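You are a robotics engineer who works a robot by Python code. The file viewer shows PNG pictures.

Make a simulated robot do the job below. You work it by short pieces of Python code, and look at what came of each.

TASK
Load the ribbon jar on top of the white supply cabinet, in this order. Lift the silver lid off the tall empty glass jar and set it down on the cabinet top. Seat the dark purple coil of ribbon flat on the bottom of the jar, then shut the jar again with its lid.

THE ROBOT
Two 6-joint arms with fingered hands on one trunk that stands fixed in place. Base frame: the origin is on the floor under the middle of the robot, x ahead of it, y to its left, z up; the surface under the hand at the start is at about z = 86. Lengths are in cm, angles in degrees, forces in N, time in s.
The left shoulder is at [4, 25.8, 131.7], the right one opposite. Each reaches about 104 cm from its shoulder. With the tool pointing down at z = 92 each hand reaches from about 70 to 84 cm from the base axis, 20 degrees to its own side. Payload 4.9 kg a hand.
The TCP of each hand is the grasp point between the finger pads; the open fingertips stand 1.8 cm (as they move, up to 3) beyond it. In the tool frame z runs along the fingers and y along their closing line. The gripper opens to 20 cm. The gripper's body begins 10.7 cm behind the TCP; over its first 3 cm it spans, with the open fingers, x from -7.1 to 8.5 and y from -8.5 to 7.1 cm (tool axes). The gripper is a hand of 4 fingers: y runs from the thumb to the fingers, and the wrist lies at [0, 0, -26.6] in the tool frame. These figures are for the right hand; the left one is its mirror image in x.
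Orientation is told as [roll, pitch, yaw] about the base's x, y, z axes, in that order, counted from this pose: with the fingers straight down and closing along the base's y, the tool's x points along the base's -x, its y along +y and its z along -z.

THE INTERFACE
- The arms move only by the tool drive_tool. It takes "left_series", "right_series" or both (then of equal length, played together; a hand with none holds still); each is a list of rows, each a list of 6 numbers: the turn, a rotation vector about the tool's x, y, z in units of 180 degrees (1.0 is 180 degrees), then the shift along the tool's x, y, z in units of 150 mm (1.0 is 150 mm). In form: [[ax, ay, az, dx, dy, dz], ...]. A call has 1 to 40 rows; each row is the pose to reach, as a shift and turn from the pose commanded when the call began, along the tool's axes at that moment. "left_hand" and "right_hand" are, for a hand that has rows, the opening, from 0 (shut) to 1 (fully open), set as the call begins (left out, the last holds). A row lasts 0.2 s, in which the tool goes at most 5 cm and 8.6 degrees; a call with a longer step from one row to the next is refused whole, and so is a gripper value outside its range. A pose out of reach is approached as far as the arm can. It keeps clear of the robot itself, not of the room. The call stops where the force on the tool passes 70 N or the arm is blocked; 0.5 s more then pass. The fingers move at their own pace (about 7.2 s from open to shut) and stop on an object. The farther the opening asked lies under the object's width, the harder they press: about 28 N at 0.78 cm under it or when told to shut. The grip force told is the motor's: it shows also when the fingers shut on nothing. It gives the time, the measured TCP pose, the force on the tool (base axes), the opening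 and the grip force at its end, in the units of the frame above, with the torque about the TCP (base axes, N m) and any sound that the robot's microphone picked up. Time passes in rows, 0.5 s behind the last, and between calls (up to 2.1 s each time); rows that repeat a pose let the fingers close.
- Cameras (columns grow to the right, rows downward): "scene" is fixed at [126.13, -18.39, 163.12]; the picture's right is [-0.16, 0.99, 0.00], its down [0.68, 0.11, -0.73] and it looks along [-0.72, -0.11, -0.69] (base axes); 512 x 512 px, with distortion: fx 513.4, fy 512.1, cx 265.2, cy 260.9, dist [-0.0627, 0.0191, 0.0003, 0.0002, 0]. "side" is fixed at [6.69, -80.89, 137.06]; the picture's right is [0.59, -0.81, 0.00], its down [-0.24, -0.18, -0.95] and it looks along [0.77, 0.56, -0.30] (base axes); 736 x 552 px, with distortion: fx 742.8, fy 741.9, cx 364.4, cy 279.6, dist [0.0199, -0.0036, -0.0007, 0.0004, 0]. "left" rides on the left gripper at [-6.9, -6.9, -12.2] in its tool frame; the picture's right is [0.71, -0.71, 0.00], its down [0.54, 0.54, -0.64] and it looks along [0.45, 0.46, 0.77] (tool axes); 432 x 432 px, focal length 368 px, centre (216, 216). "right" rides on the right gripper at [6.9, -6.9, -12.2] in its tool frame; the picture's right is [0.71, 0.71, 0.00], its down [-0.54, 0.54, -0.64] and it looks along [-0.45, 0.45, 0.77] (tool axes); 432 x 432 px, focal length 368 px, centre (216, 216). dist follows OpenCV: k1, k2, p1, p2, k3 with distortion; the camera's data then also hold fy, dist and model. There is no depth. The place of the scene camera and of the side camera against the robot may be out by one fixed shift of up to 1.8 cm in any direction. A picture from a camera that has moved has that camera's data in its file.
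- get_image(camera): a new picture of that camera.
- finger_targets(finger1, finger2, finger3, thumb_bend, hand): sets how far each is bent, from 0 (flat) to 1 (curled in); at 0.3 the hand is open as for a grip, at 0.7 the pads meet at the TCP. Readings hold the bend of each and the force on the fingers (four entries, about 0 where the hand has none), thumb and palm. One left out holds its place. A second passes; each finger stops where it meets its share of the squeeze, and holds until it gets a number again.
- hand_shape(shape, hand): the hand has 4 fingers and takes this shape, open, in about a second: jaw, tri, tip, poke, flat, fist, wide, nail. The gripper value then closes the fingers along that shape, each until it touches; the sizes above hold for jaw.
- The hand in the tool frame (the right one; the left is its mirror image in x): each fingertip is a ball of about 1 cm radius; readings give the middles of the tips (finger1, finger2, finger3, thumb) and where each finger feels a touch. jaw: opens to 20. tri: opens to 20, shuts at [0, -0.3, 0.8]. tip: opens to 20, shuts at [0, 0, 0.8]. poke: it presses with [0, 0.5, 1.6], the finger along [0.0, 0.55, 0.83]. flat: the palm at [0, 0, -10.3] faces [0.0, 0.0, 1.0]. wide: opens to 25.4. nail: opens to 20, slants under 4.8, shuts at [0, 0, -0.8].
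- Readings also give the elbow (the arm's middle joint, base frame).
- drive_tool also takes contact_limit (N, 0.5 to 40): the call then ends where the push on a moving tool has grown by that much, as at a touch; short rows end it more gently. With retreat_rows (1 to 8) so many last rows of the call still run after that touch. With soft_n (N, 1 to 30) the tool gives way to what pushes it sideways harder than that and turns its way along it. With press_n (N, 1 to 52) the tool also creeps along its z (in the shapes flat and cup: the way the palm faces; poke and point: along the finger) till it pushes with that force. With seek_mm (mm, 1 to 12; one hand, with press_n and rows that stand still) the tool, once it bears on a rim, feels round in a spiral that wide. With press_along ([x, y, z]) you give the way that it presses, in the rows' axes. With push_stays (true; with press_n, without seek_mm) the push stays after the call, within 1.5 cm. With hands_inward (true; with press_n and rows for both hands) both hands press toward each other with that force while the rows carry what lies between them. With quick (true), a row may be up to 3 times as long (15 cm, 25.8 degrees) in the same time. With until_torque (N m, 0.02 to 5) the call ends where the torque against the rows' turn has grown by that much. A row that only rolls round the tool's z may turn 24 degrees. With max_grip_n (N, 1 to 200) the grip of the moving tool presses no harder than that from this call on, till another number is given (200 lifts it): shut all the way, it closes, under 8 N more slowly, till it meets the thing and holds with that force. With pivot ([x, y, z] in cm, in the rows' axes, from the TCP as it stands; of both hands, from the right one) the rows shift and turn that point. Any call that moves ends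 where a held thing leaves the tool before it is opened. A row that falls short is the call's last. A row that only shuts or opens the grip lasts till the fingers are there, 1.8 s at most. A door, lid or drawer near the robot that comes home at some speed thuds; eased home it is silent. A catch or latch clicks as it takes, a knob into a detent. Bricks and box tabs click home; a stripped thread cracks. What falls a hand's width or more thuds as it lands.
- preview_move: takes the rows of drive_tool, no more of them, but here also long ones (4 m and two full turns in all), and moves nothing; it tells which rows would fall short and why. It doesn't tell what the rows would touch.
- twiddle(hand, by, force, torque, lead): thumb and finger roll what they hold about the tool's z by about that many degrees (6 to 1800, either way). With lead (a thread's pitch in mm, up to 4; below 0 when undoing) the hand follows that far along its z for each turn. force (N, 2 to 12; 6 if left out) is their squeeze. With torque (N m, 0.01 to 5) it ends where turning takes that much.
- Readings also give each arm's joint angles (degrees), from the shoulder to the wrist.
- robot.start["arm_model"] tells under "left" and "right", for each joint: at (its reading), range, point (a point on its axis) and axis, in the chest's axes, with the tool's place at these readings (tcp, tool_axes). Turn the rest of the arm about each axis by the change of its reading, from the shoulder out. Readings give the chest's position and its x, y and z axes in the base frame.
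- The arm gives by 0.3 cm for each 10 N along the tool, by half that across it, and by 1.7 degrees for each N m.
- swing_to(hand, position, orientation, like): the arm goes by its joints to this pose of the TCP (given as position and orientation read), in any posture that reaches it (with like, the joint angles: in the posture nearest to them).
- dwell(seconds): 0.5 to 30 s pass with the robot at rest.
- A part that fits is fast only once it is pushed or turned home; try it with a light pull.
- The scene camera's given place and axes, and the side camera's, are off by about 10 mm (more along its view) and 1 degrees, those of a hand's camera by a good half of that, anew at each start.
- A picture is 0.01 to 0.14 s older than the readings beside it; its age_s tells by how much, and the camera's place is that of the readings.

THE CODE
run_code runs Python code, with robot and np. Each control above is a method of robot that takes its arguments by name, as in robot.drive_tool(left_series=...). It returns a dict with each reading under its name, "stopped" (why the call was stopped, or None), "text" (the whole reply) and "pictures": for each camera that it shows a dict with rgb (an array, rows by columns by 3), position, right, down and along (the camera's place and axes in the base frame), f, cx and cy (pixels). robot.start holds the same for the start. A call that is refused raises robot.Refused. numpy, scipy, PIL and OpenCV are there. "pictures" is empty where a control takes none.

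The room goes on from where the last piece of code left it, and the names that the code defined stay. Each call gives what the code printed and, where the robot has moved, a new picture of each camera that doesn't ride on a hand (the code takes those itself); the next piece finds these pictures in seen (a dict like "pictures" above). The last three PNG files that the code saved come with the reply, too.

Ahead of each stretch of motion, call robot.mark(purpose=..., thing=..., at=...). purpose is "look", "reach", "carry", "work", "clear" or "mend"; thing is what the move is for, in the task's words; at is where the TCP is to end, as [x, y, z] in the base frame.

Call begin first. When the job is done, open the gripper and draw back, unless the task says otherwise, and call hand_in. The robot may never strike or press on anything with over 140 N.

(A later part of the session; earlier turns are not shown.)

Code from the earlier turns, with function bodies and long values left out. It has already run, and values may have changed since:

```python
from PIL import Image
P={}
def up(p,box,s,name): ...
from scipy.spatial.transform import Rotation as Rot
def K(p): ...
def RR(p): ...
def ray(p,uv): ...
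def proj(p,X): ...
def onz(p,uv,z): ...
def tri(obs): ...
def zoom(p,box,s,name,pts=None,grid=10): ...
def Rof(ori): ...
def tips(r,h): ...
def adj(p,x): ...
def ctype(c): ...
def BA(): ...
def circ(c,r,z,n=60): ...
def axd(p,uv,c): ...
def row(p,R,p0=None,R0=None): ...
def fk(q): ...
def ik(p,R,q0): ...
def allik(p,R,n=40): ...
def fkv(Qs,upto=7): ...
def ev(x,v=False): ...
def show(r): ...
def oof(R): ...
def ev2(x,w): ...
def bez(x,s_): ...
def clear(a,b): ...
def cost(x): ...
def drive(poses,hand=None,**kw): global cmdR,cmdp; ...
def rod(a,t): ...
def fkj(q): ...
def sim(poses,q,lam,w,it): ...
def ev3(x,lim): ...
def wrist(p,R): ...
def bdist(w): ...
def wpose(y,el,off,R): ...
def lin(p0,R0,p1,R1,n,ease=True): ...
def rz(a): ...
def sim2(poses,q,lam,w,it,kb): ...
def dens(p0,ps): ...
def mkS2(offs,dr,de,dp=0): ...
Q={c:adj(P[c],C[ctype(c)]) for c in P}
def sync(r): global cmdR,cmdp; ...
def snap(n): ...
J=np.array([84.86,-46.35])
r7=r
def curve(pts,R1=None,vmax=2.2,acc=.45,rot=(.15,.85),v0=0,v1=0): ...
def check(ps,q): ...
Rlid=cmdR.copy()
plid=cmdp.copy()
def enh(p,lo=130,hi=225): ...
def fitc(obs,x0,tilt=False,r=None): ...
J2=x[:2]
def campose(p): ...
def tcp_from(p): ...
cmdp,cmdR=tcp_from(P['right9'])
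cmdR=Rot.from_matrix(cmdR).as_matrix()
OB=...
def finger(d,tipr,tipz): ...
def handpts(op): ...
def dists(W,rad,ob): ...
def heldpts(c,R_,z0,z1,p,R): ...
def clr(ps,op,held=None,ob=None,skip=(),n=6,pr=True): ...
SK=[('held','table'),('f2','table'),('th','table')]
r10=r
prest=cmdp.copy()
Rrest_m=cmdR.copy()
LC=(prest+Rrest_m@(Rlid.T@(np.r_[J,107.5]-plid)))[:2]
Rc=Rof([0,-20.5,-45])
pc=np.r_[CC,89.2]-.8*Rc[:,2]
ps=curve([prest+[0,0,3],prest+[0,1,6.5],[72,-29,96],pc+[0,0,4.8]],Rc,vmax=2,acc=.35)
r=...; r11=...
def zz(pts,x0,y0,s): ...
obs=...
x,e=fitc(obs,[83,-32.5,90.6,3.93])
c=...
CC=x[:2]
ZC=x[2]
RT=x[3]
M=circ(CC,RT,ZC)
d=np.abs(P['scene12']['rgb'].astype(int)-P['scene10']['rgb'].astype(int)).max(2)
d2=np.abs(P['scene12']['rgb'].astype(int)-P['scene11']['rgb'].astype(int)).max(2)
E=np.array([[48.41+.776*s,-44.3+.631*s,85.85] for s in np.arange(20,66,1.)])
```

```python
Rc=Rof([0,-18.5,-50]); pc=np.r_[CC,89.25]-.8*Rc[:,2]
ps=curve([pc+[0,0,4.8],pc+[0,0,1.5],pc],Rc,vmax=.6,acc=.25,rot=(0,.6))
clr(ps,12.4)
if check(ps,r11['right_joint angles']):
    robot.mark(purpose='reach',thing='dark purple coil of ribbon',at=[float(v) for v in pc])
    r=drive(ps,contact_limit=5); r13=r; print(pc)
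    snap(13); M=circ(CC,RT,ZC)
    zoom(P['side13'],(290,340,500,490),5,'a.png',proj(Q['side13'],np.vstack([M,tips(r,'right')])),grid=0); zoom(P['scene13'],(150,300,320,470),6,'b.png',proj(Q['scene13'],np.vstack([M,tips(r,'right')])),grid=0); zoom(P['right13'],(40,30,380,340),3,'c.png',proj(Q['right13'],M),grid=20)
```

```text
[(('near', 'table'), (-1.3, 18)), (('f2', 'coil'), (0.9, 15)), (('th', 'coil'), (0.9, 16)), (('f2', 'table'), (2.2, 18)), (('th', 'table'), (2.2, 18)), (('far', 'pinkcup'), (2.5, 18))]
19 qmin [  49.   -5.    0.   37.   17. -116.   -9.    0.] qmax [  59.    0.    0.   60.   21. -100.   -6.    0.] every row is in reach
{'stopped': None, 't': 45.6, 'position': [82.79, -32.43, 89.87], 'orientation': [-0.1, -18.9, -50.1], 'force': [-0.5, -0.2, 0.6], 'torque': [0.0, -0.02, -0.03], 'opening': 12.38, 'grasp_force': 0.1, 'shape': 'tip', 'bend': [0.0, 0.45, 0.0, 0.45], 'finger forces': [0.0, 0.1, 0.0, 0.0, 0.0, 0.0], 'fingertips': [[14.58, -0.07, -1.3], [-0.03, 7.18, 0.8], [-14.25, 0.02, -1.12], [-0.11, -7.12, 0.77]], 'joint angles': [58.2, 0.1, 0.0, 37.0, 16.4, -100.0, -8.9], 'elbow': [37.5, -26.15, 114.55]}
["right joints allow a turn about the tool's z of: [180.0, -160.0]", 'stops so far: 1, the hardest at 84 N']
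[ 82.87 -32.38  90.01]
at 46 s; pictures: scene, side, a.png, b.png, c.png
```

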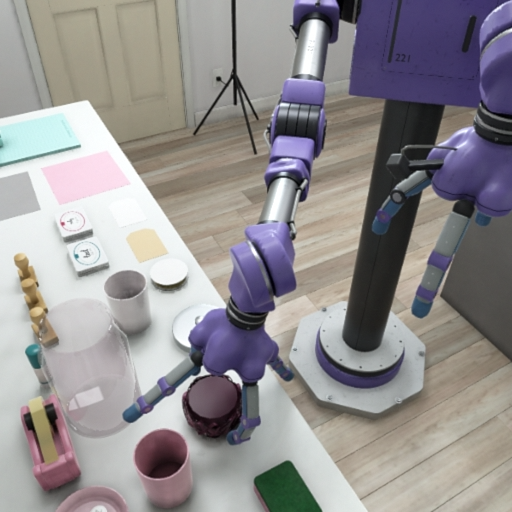

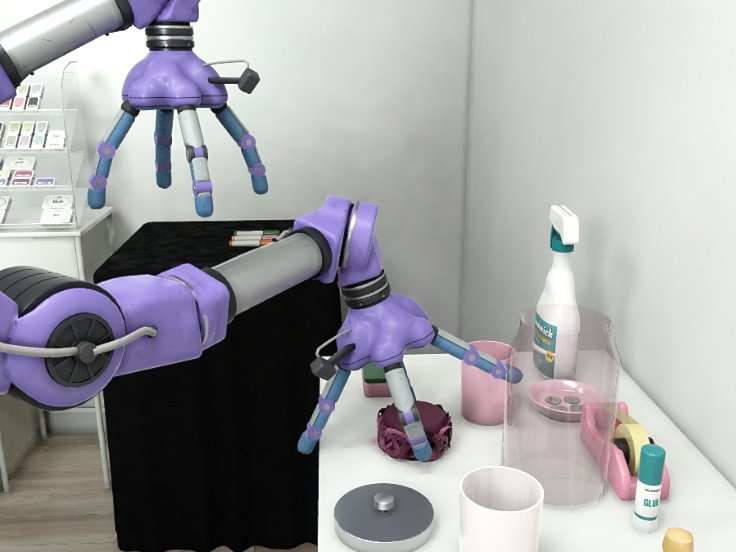

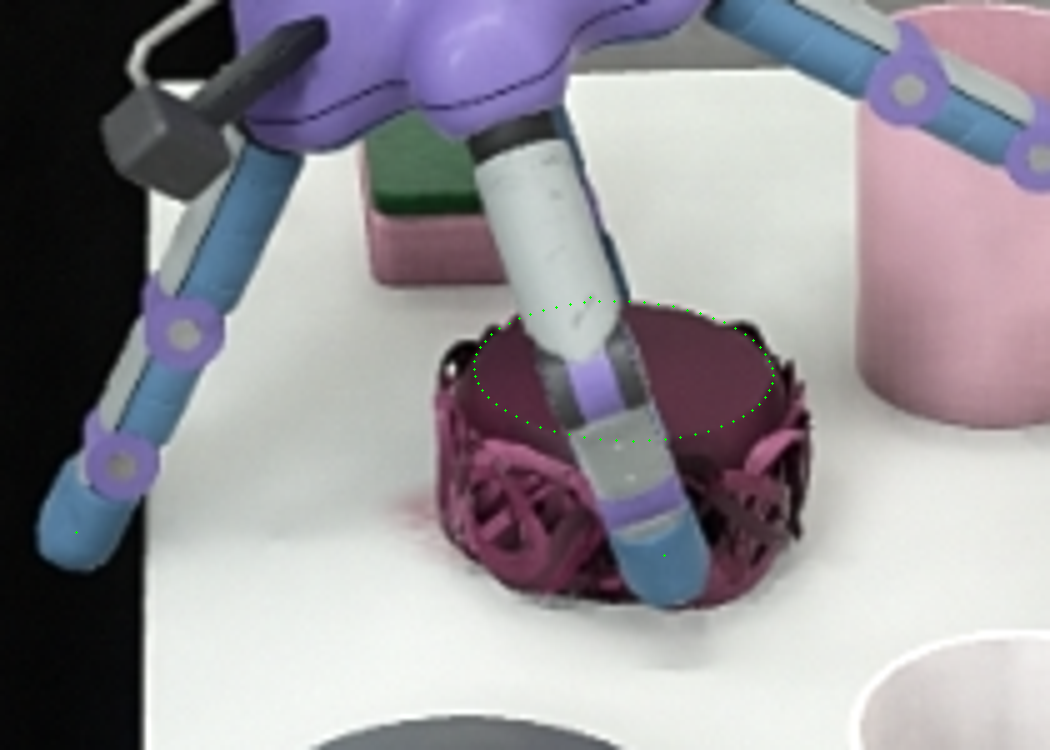

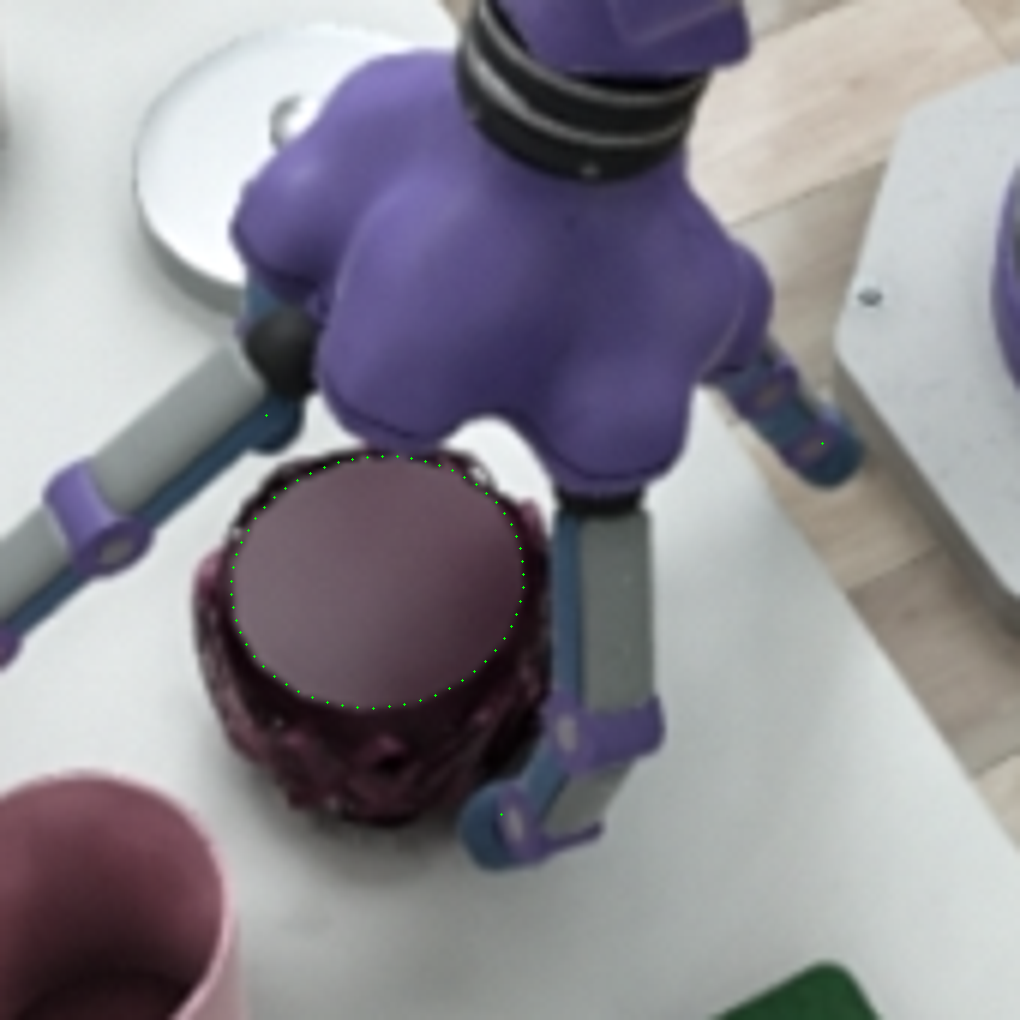

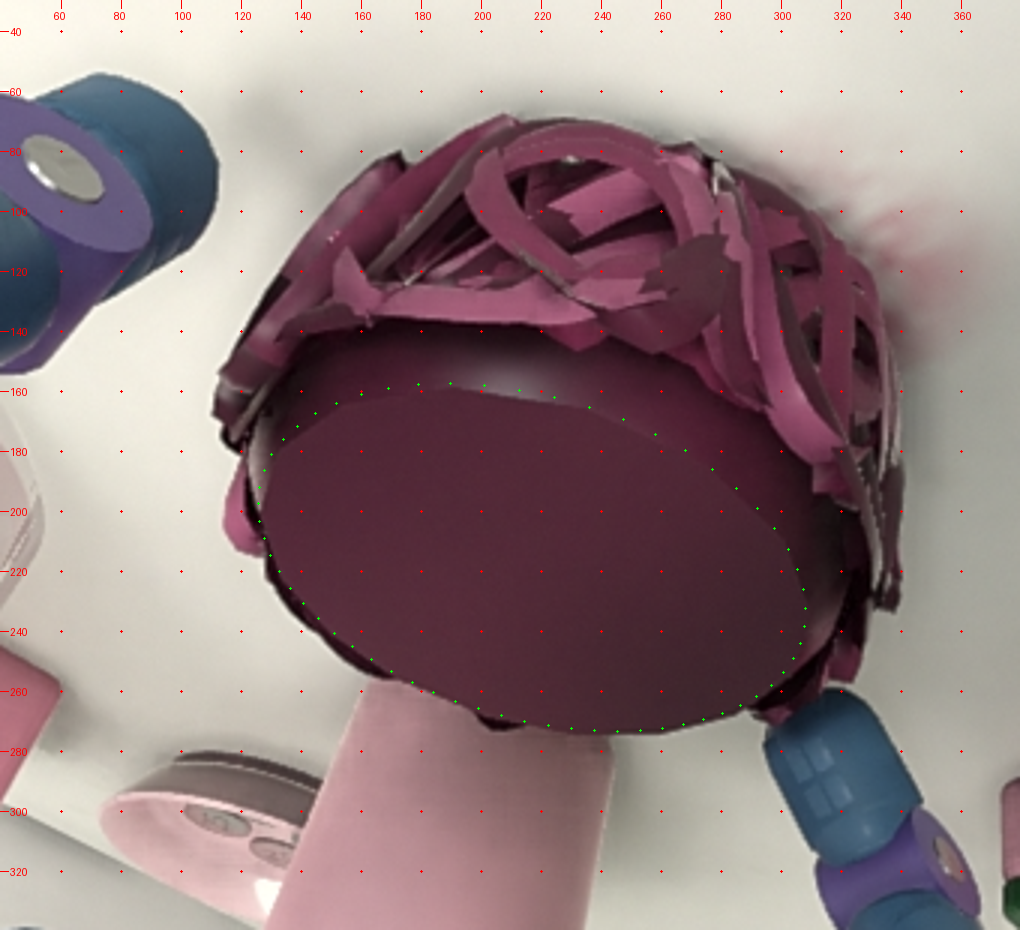

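```python
r=robot.finger_targets(finger2=.6,thumb_bend=.6,hand='right'); show(r); r14=r
snap(14); zoom(P['right14'],(40,30,380,340),3,'c.png',proj(Q['right14'],M),grid=20)
```

```text
{'stopped': None, 't': 46.9, 'position': [82.79, -32.43, 89.92], 'orientation': [-0.1, -18.9, -50.1], 'force': [-0.1, 0.1, 1.0], 'mean force': [-0.14, -0.22, 0.21], 'torque': [0.04, -0.08, 0.02], 'opening': 13.86, 'grasp_force': 5.0, 'shape': 'fingers', 'bend': [0.0, 0.5, 0.0, 0.58], 'finger forces': [0.1, 4.6, 0.0, 0.0, 5.3, 0.1], 'fingertips': [[14.58, -0.07, -1.3], [0.07, 5.88, 1.06], [-14.25, 0.02, -1.12], [0.05, -4.38, 0.93]], 'touch': [None, [0.07, 5.24, 1.11], None, [-0.07, -3.61, 1.07]], 'joint angles': [58.1, 0.1, 0.0, 37.1, 16.4, -100.1, -8.9], 'elbow': [37.5, -26.15, 114.55]}
['stops so far: 1, the hardest at 84 N']
at 47 s; pictures: scene, side, c.png
```

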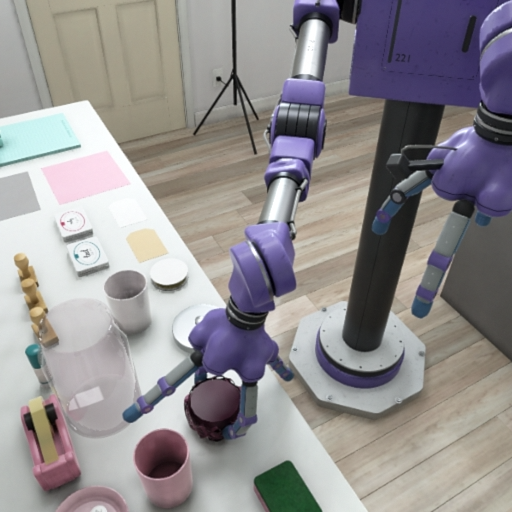

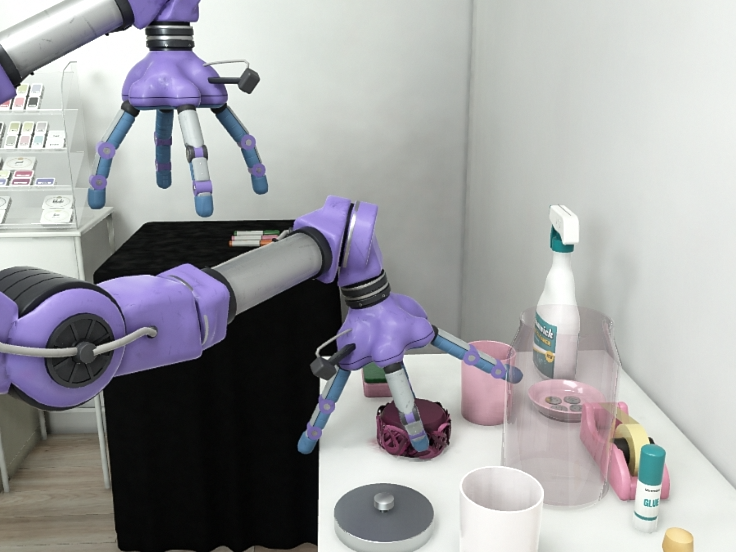

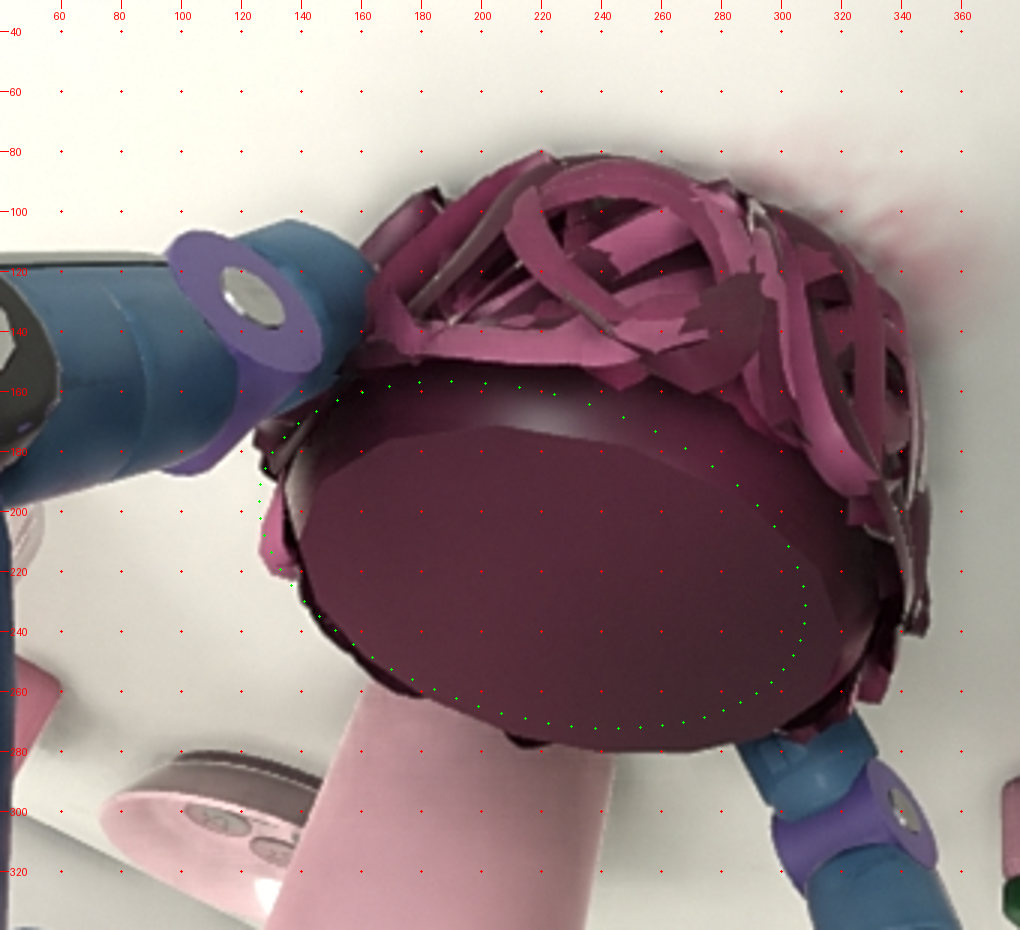

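```python
sync(r14); pcg=cmdp.copy(); Rcg=cmdR.copy()
C14=CC+0.75*Rcg[:2,1]; ctool=Rcg.T@(np.r_[C14,ZC]-pcg); COILH=heldpts(C14,5,85.85,90.6,pcg,Rcg)
ob3={k:v for k,v in OB.items() if k!='coil'}
Rj=rz(-18+50.1)@Rcg; pj=np.r_[J2,113.5]-Rj@ctool; print(pj)
ps=curve([pcg+[0,0,5],[81.5,-33,106],[81.8,-34.5,114.2],[83.5,-43,114.6],pj+[-.2,1,1.4],pj],Rj,vmax=2.4,acc=.3,rot=(.12,.75))
c=clr(ps[5:],9,COILH,ob3,n=8)
if check(ps,r14['right_joint angles']) and c>1.2:
    robot.mark(purpose='carry',thing='dark purple coil of ribbon',at=[float(pj[0]),float(pj[1]),109.6])
    r=drive(ps); r15=r; snap(15); sync(r)
    ct=cmdp+cmdR@ctool; M=np.vstack([circ(J2,5.11,107.15),circ(ct,RT,ct[2])])
    zoom(P['side15'],(480,220,660,400),5,'a.png',proj(Q['side15'],M)); zoom(P['scene15'],(0,240,150,390),6,'b.png',proj(Q['scene15'],M)); zoom(P['right15'],(60,0,400,320),3,'c.png',proj(Q['right15'],M),grid=20)
```

```text
[ 84.8  -51.92 112.87]
[(('held', 'jar'), (1.6, 19)), (('far', 'jar'), (2.6, 0)), (('near', 'jar'), (3.0, 19)), (('f2', 'jar'), (3.7, 19)), (('th', 'jar'), (3.7, 19)), (('far', 'pinkcup'), (3.8, 0)), (('near', 'table'), (4.3, 0)), (('held', 'pinkcup'), (4.8, 0))]
25 qmin [  58.   -0.    0.   26.   16. -133.  -55.    0.] qmax [  81.   18.    0.   59.   47. -100.   -6.    0.] every row is in reach
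{'stopped': None, 't': 52.3, 'position': [84.82, -52.18, 112.79], 'orientation': [0.5, -18.8, -18.4], 'force': [-0.4, 0.5, -0.1], 'torque': [-0.05, 0.01, 0.01], 'opening': 13.61, 'grasp_force': 9.1, 'shape': 'fingers', 'bend': [0.0, 0.47, 0.0, 0.59], 'finger forces': [0.0, 9.5, 0.1, 0.1, 9.6, 0.1], 'fingertips': [[14.58, -0.07, -1.3], [-0.05, 6.71, 1.22], [-14.31, 0.05, -1.02], [-0.07, -3.49, 0.82]], 'touch': [None, [0.03, 6.05, 1.09], None, [0.02, -2.81, 0.84]], 'joint angles': [81.3, 18.6, 0.0, 25.1, 37.1, -106.7, -55.3], 'elbow': [39.46, -37.59, 129.32]}
["right joints allow a turn about the tool's z of: [220.0, -110.0]", 'stops so far: 1, the hardest at 84 N']
at 52 s; pictures: scene, side, a.png, b.png, c.png
```

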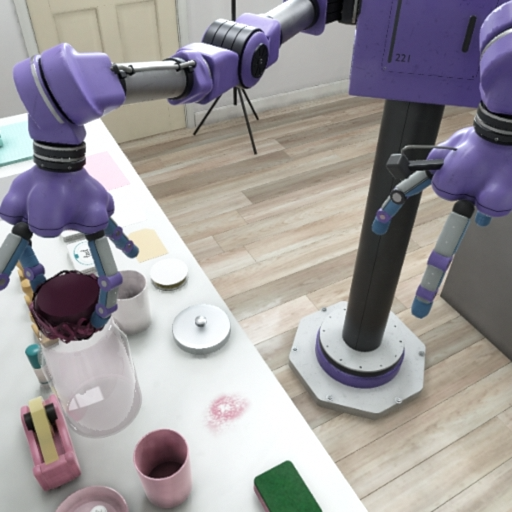

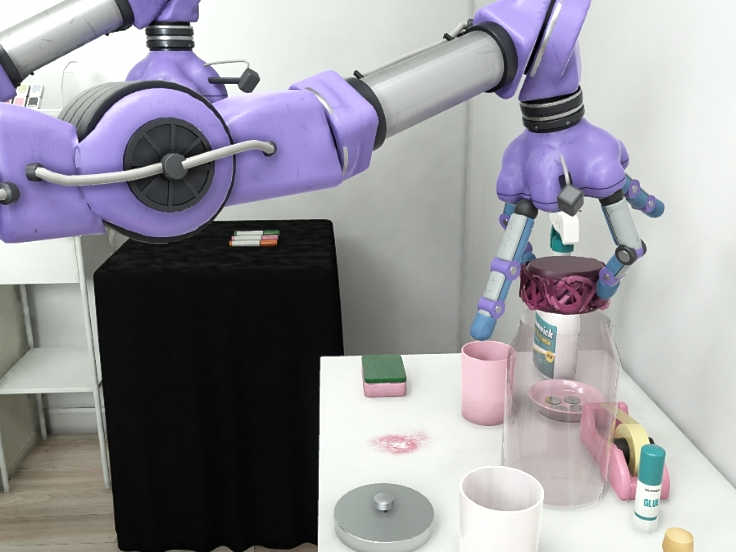

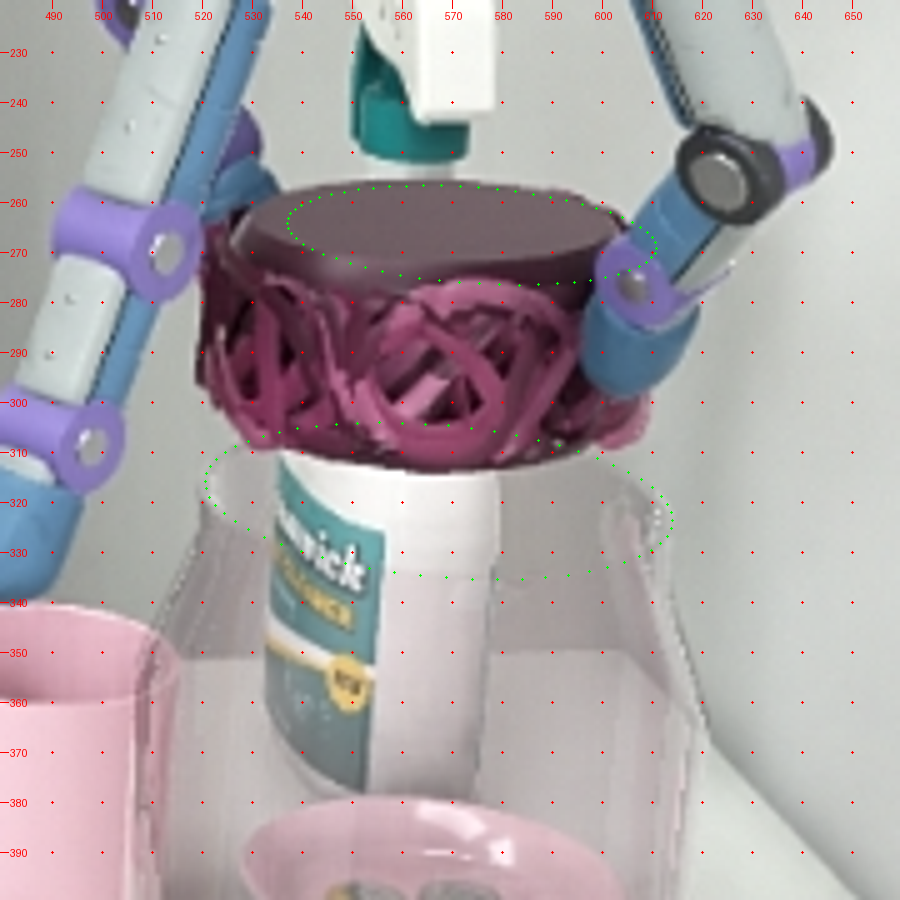

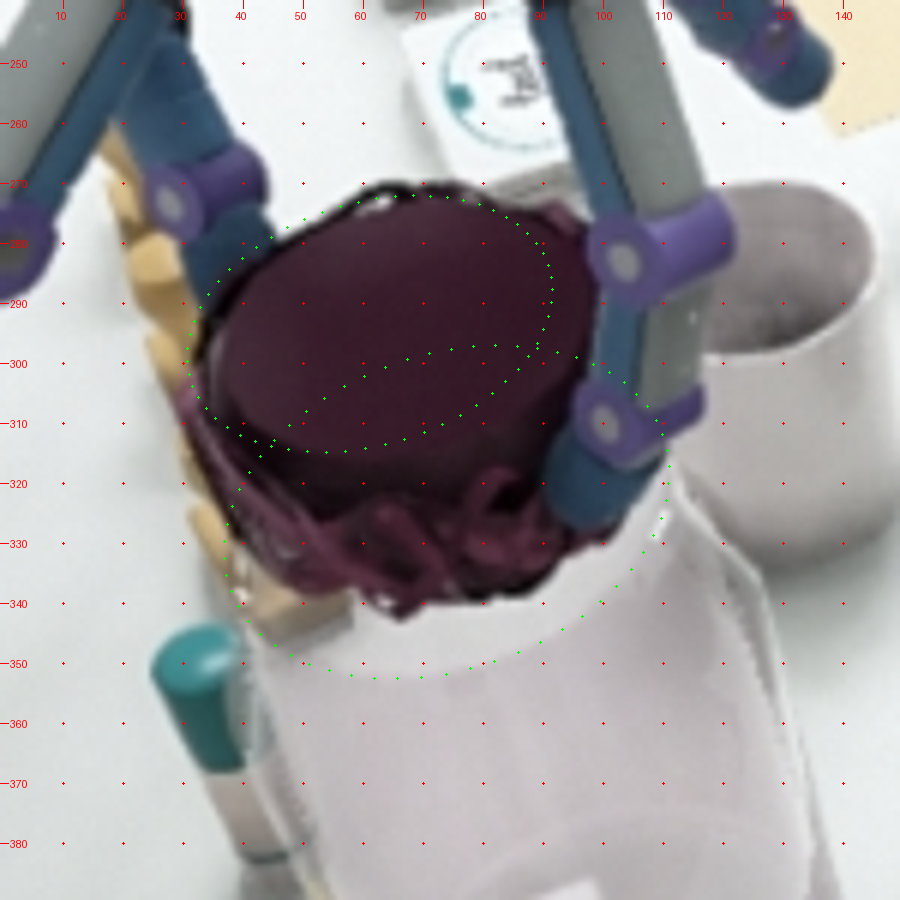

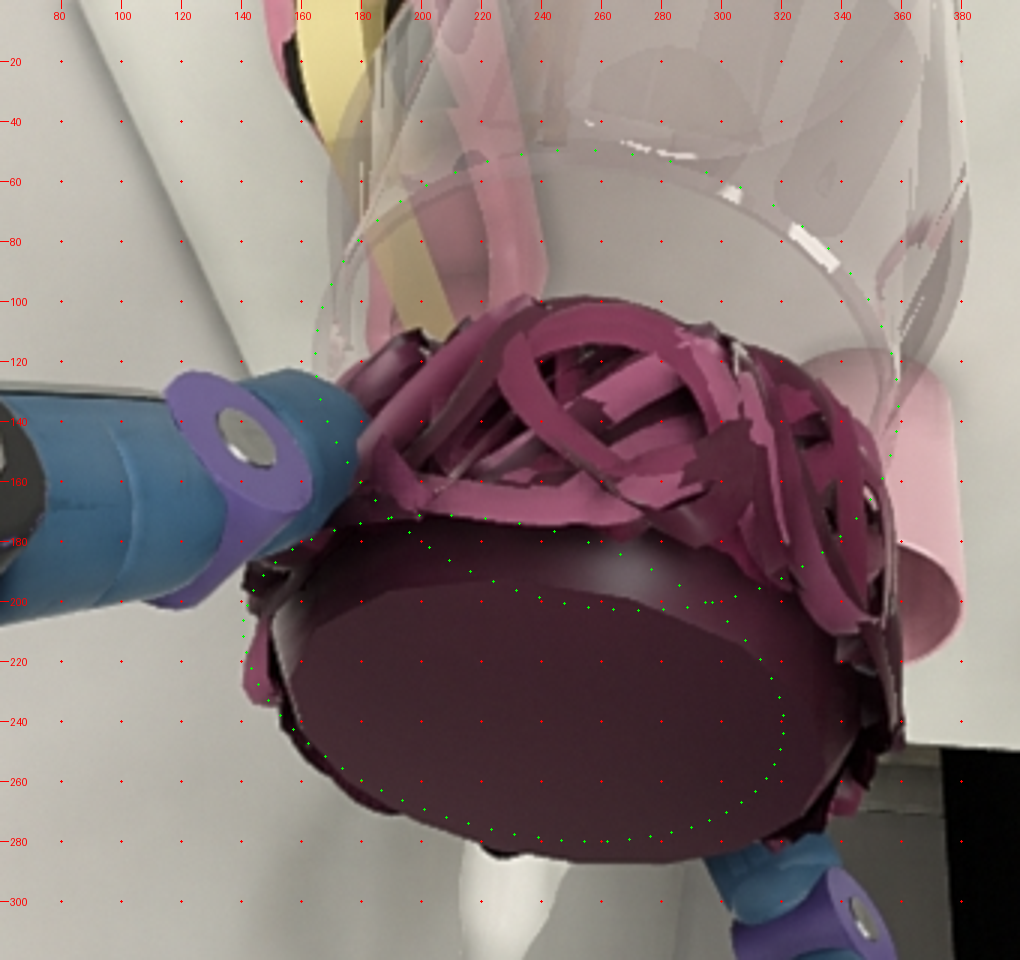

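```python
snap(16); print(np.abs(P['right16']['rgb'].astype(float)-P['right15']['rgb']).mean(), robot.preview_move(right_series=[[0]*6])['text'],tips(r15,'right'))
obs={'right15':zz([(288,690),(300,652),(345,615),(410,590),(485,579),(570,584),(650,601),(725,628),(780,670),(812,720),(812,770),(785,815),(740,845),(680,861),(610,863),(540,855),(460,840),(400,812),(340,775),(305,735)],60,0,3),
'scene15':zz([(222,372),(240,315),(290,260),(360,218),(440,198),(510,200),(560,225),(570,350),(510,405),(440,440),(360,455),(290,447),(240,418)],0,240,6),
'side15':zz([(247,222),(270,198),(320,185),(400,180),(480,184),(550,193),(600,212),(615,228),(590,252),(540,265),(460,270),(380,267),(310,256),(265,240)],480,220,5)}
x,e=fitc(obs,[85.6,-50.5,113.4,3.93,0,.05],True); print(x,e); xc=x
nc=np.array([x[4],x[5],1]);nc/=np.linalg.norm(nc); print('tilt',np.degrees(nc[:2]),'mid',x[:3]-2.35*nc,'bottom',x[:3]-4.7*nc, 'touch',cmdp+cmdR@np.array([.02,1.62,.96]))
zoom(enh(P['right16'],110,215),(150,20,390,170),5,'a.png',proj(Q['right16'],np.vstack([circ(J2,5.11,107.15),circ(J2,4.85,107.15)])),grid=10)
```

```text
18.928935542409693 every row is in reach
right fingertips at the last pose, as now bent (base frame): [[71.3, -47.7, 109.3], [87.3, -45.9, 111.7], [97.4, -56.2, 118.3], [84.0, -55.5, 112.0]] [[ 71.3  -47.77 109.32]
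 [ 87.34 -45.94 111.71]
 [ 97.37 -56.31 118.37]
 [ 84.04 -55.59 112.01]]
[ 85.56 -50.58 113.56   3.85  -0.01   0.06] [ 1.61  0.78 -1.   -1.14 -0.65 -0.63 -0.17  1.33  0.59 -0.53 -1.79 -0.41  0.96  1.01 -0.   -0.78  0.49 -0.53  0.25  0.47 -0.21 -1.62 -1.56 -0.24
  1.23  2.81  3.1  -0.32 -1.59 -1.29 -0.62  0.22  0.71  2.2   0.75  0.06 -0.74 -1.3  -1.19 -1.47 -0.04  1.18  1.31  0.96  0.93  1.02  1.4 ]
tilt [-0.74  3.22] mid [ 85.59 -50.71 111.22] bottom [ 85.62 -50.84 108.87] touch [ 85.61 -50.73 111.89]
at 52 s; pictures: scene, side, a.png
```

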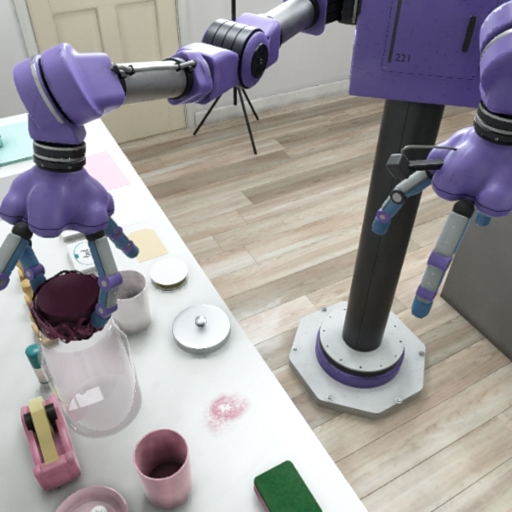

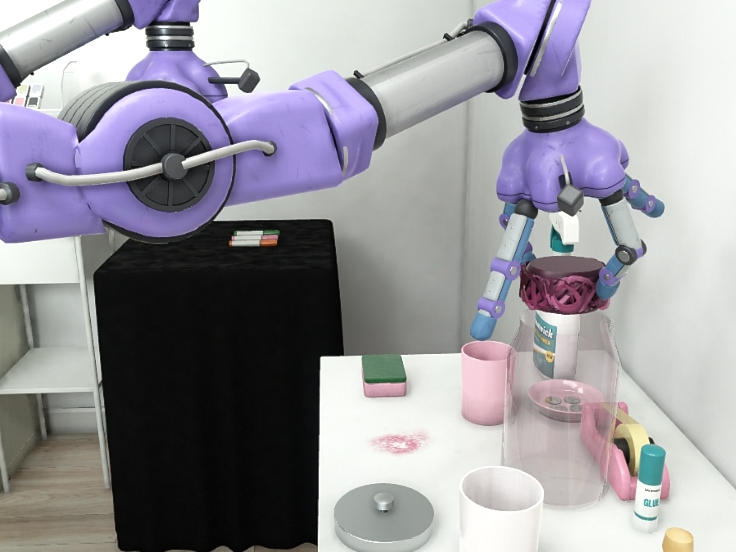

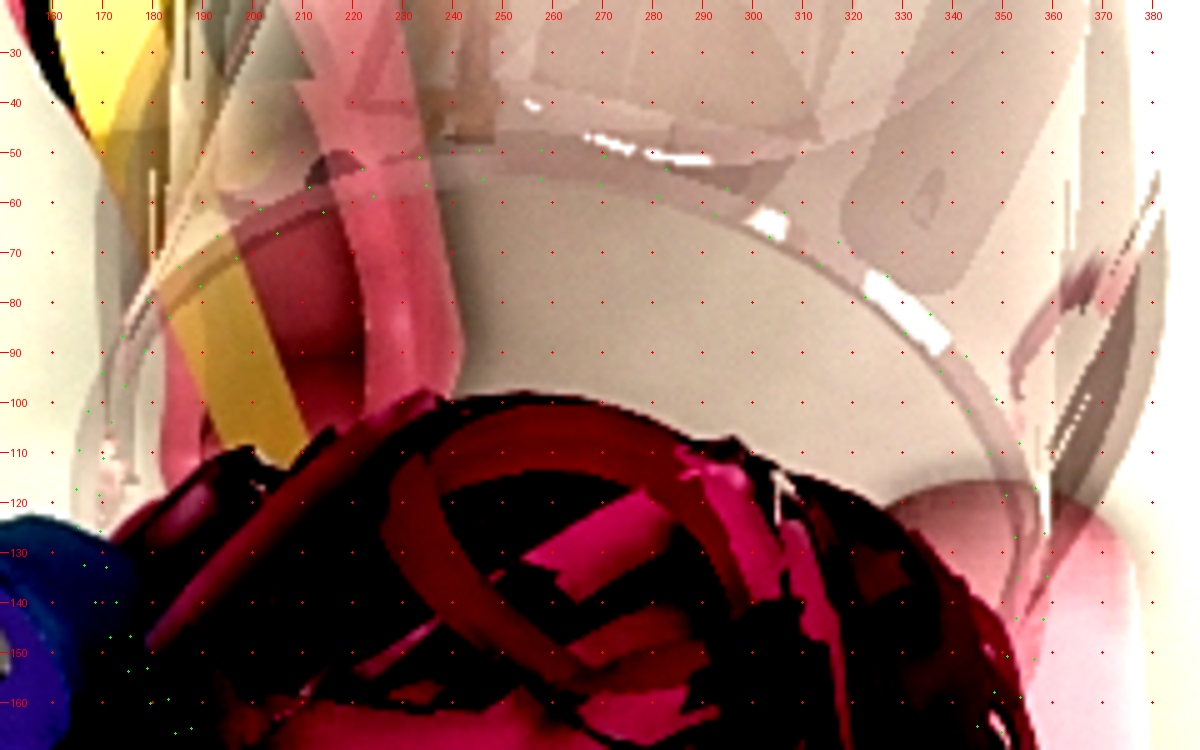

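```python
ctool=cmdR.T@(xc[:3]-cmdp); ntool=cmdR.T@nc
Rj=Rot.from_rotvec(np.cross(nc,[0,0,1])).as_matrix()@cmdR
pa=np.r_[J2,112.9]-Rj@ctool; pb=np.r_[J2,110.25]-Rj@ctool
ps=curve([pa+[0,0,.3],pa-[0,0,.3],pb],Rj,vmax=.4,acc=.15,rot=(0,.4))
clr(ps,9,None,ob3)
if check(ps,r15['right_joint angles']):
    robot.mark(purpose='carry',thing='dark purple coil of ribbon',at=[float(v) for v in pb])
    r=drive(ps,contact_limit=3); r17=r; snap(17); sync(r); print(pb,oof(Rj))
    ct=cmdp+cmdR@ctool; print(ct,cmdR@ntool); M=np.vstack([circ(J2,5.11,107.15),circ(J2,3.87,ct[2])])
    zoom(P['side17'],(480,220,660,400),5,'a.png',proj(Q['side17'],M)); zoom(P['scene17'],(0,240,150,390),6,'b.png',proj(Q['scene17'],M)); zoom(P['right17'],(80,0,420,320),3,'c.png',proj(Q['right17'],M),grid=20)
```

```text
[(('th', 'jar'), (0.1, 11)), (('f2', 'jar'), (0.5, 11)), (('near', 'jar'), (2.9, 1)), (('far', 'jar'), (5.1, 11)), (('near', 'whitecup'), (9.3, 11)), (('palm', 'jar'), (10.6, 11))]
12 qmin [  81.   19.    0.   13.   35. -107.  -60.    0.] qmax [  87.   20.    0.   25.   37. -100.  -55.    0.] every row is in reach
{'stopped': None, 't': 54.9, 'position': [84.53, -52.75, 109.41], 'orientation': [3.1, -17.0, -19.0], 'force': [0.4, 0.2, 1.3], 'torque': [-0.02, 0.04, 0.03], 'opening': 13.61, 'grasp_force': 9.8, 'shape': 'fingers', 'bend': [0.0, 0.47, 0.0, 0.59], 'finger forces': [0.0, 9.5, 0.0, 0.0, 9.6, 0.0], 'fingertips': [[14.58, -0.07, -1.3], [-0.05, 6.71, 1.22], [-14.31, 0.05, -1.02], [-0.07, -3.49, 0.82]], 'touch': [None, [0.01, 5.98, 1.03], None, [-0.01, -2.79, 0.86]], 'joint angles': [82.4, 19.7, 0.0, 18.4, 37.1, -101.5, -58.8], 'elbow': [39.61, -38.31, 130.33]}
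["right joints allow a turn about the tool's z of: [230.0, -110.0]", 'stops so far: 1, the hardest at 84 N']
[ 84.58 -52.76 109.4 ] [3.4493278870362176, -17.063414764484556, -19.3083342921781]
[ 85.27 -51.19 110.25] [0.   0.01 1.  ]
at 55 s; pictures: scene, side, a.png, b.png, c.png
```

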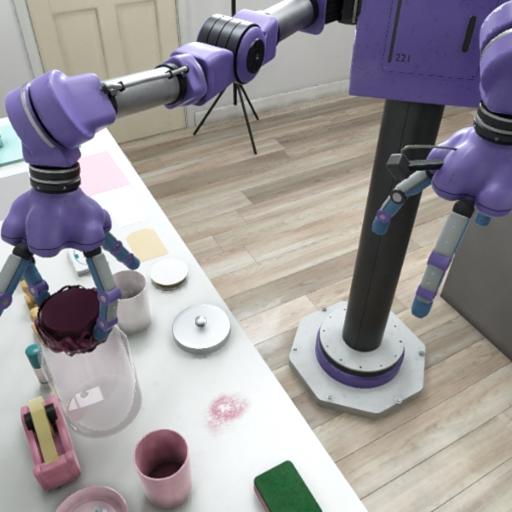

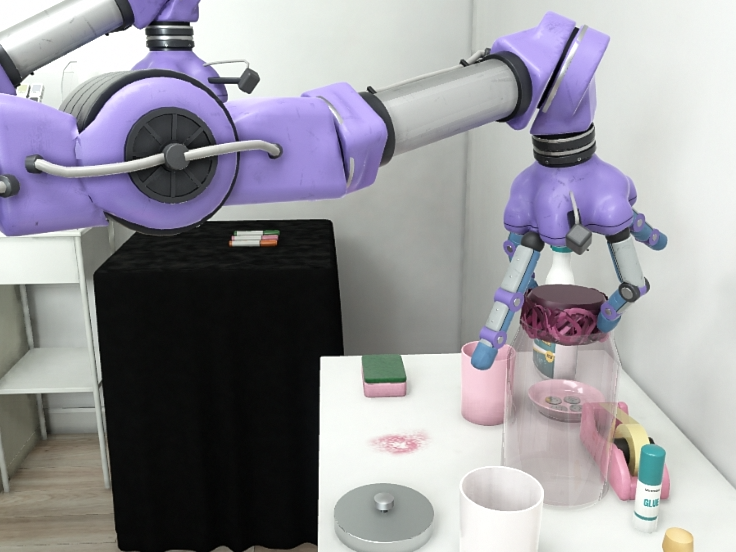

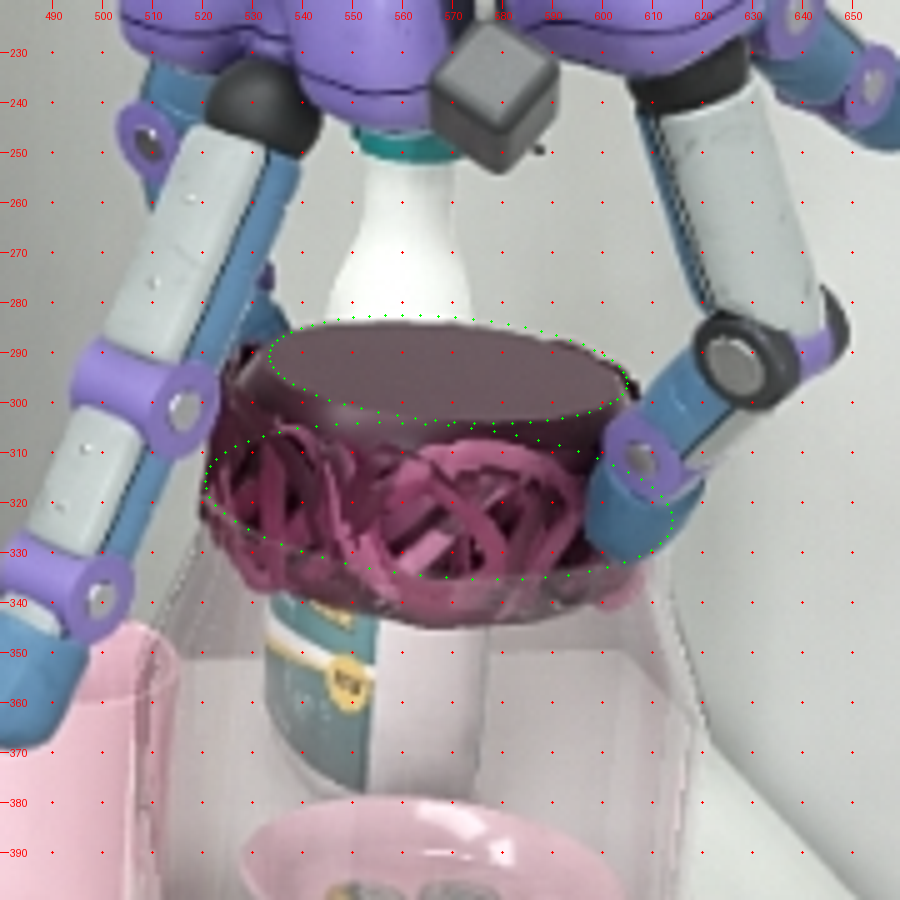

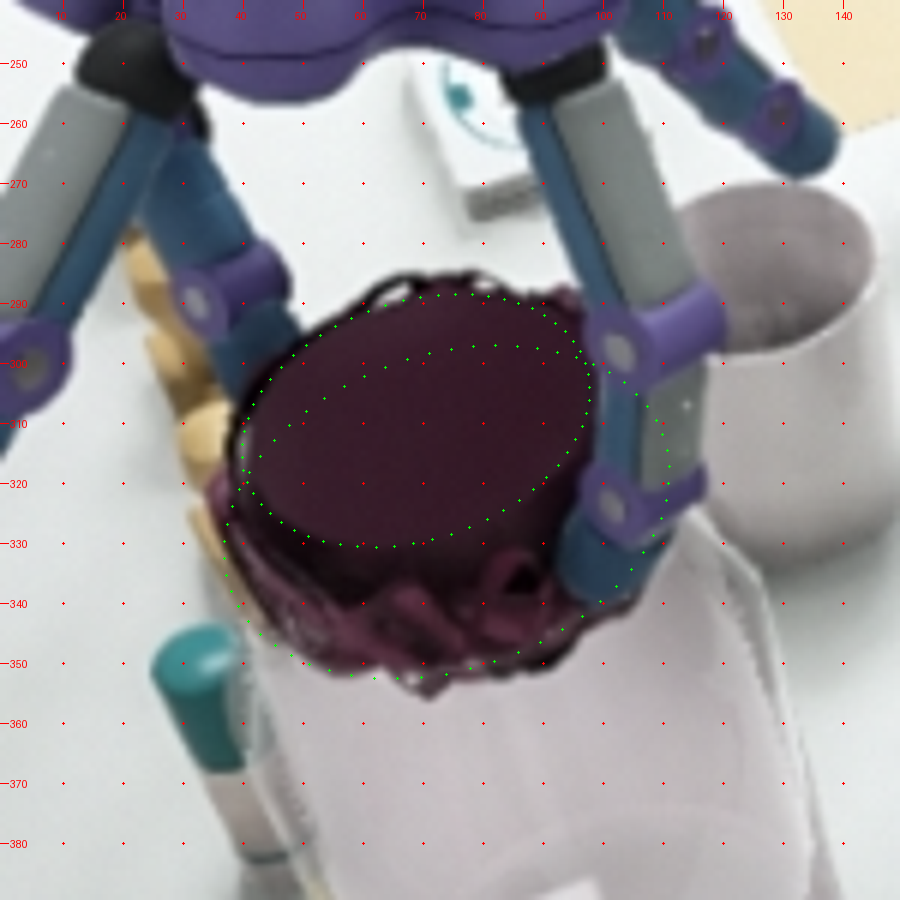

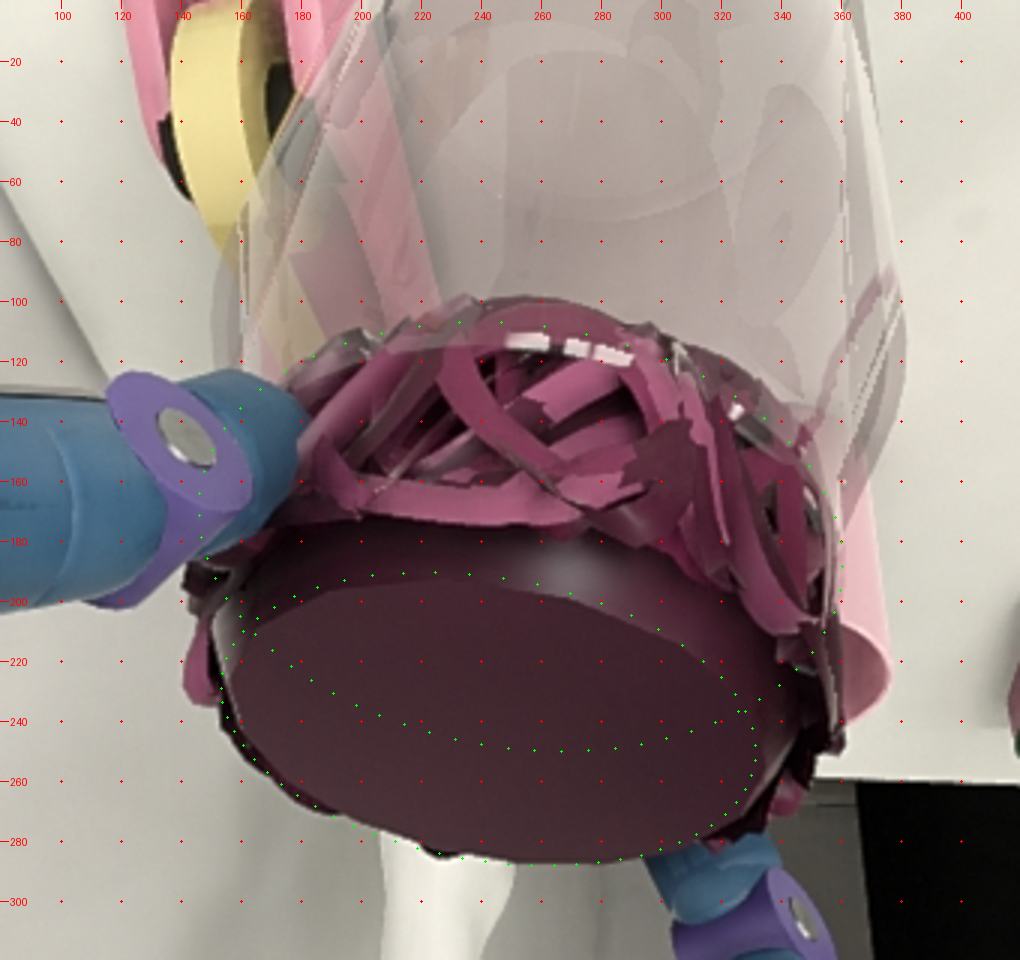

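```python
robot.mark(purpose='clear',thing='dark purple coil of ribbon',at=[float(v) for v in cmdp])
r=robot.finger_targets(finger2=.39,thumb_bend=.5,hand='right'); show(r); r18=r
snap(18); zoom(P['side18'],(460,220,680,530),3,'a.png',proj(Q['side18'],circ(J2,5.11,107.15)),grid=20); zoom(P['scene18'],(0,240,170,450),5,'b.png',proj(Q['scene18'],circ(J2,5.11,107.15))); zoom(P['right18'],(0,0,432,432),2,'c.png',proj(Q['right18'],circ(J2,5.11,107.15)),grid=0)
```

```text
{'stopped': None, 't': 56.2, 'position': [84.49, -52.78, 109.53], 'orientation': [3.2, -17.0, -19.1], 'force': [-0.4, -1.0, 0.1], 'mean force': [0.03, 0.07, -0.18], 'torque': [-0.01, -0.03, -0.03], 'opening': 14.37, 'grasp_force': 0.1, 'shape': 'fingers', 'bend': [0.0, 0.39, 0.0, 0.5], 'finger forces': [0.0, 0.0, 0.0, 0.0, 0.0, 0.1], 'fingertips': [[14.58, -0.07, -1.3], [0.03, 8.58, 0.92], [-14.18, -0.01, -0.92], [-0.04, -5.9, 0.79]], 'joint angles': [82.4, 19.7, 0.0, 18.4, 37.1, -101.5, -58.8], 'elbow': [39.61, -38.31, 130.33]}
['heard: thud', 'stops so far: 1, the hardest at 84 N']
at 56 s; pictures: scene, side, a.png, b.png, c.png
```

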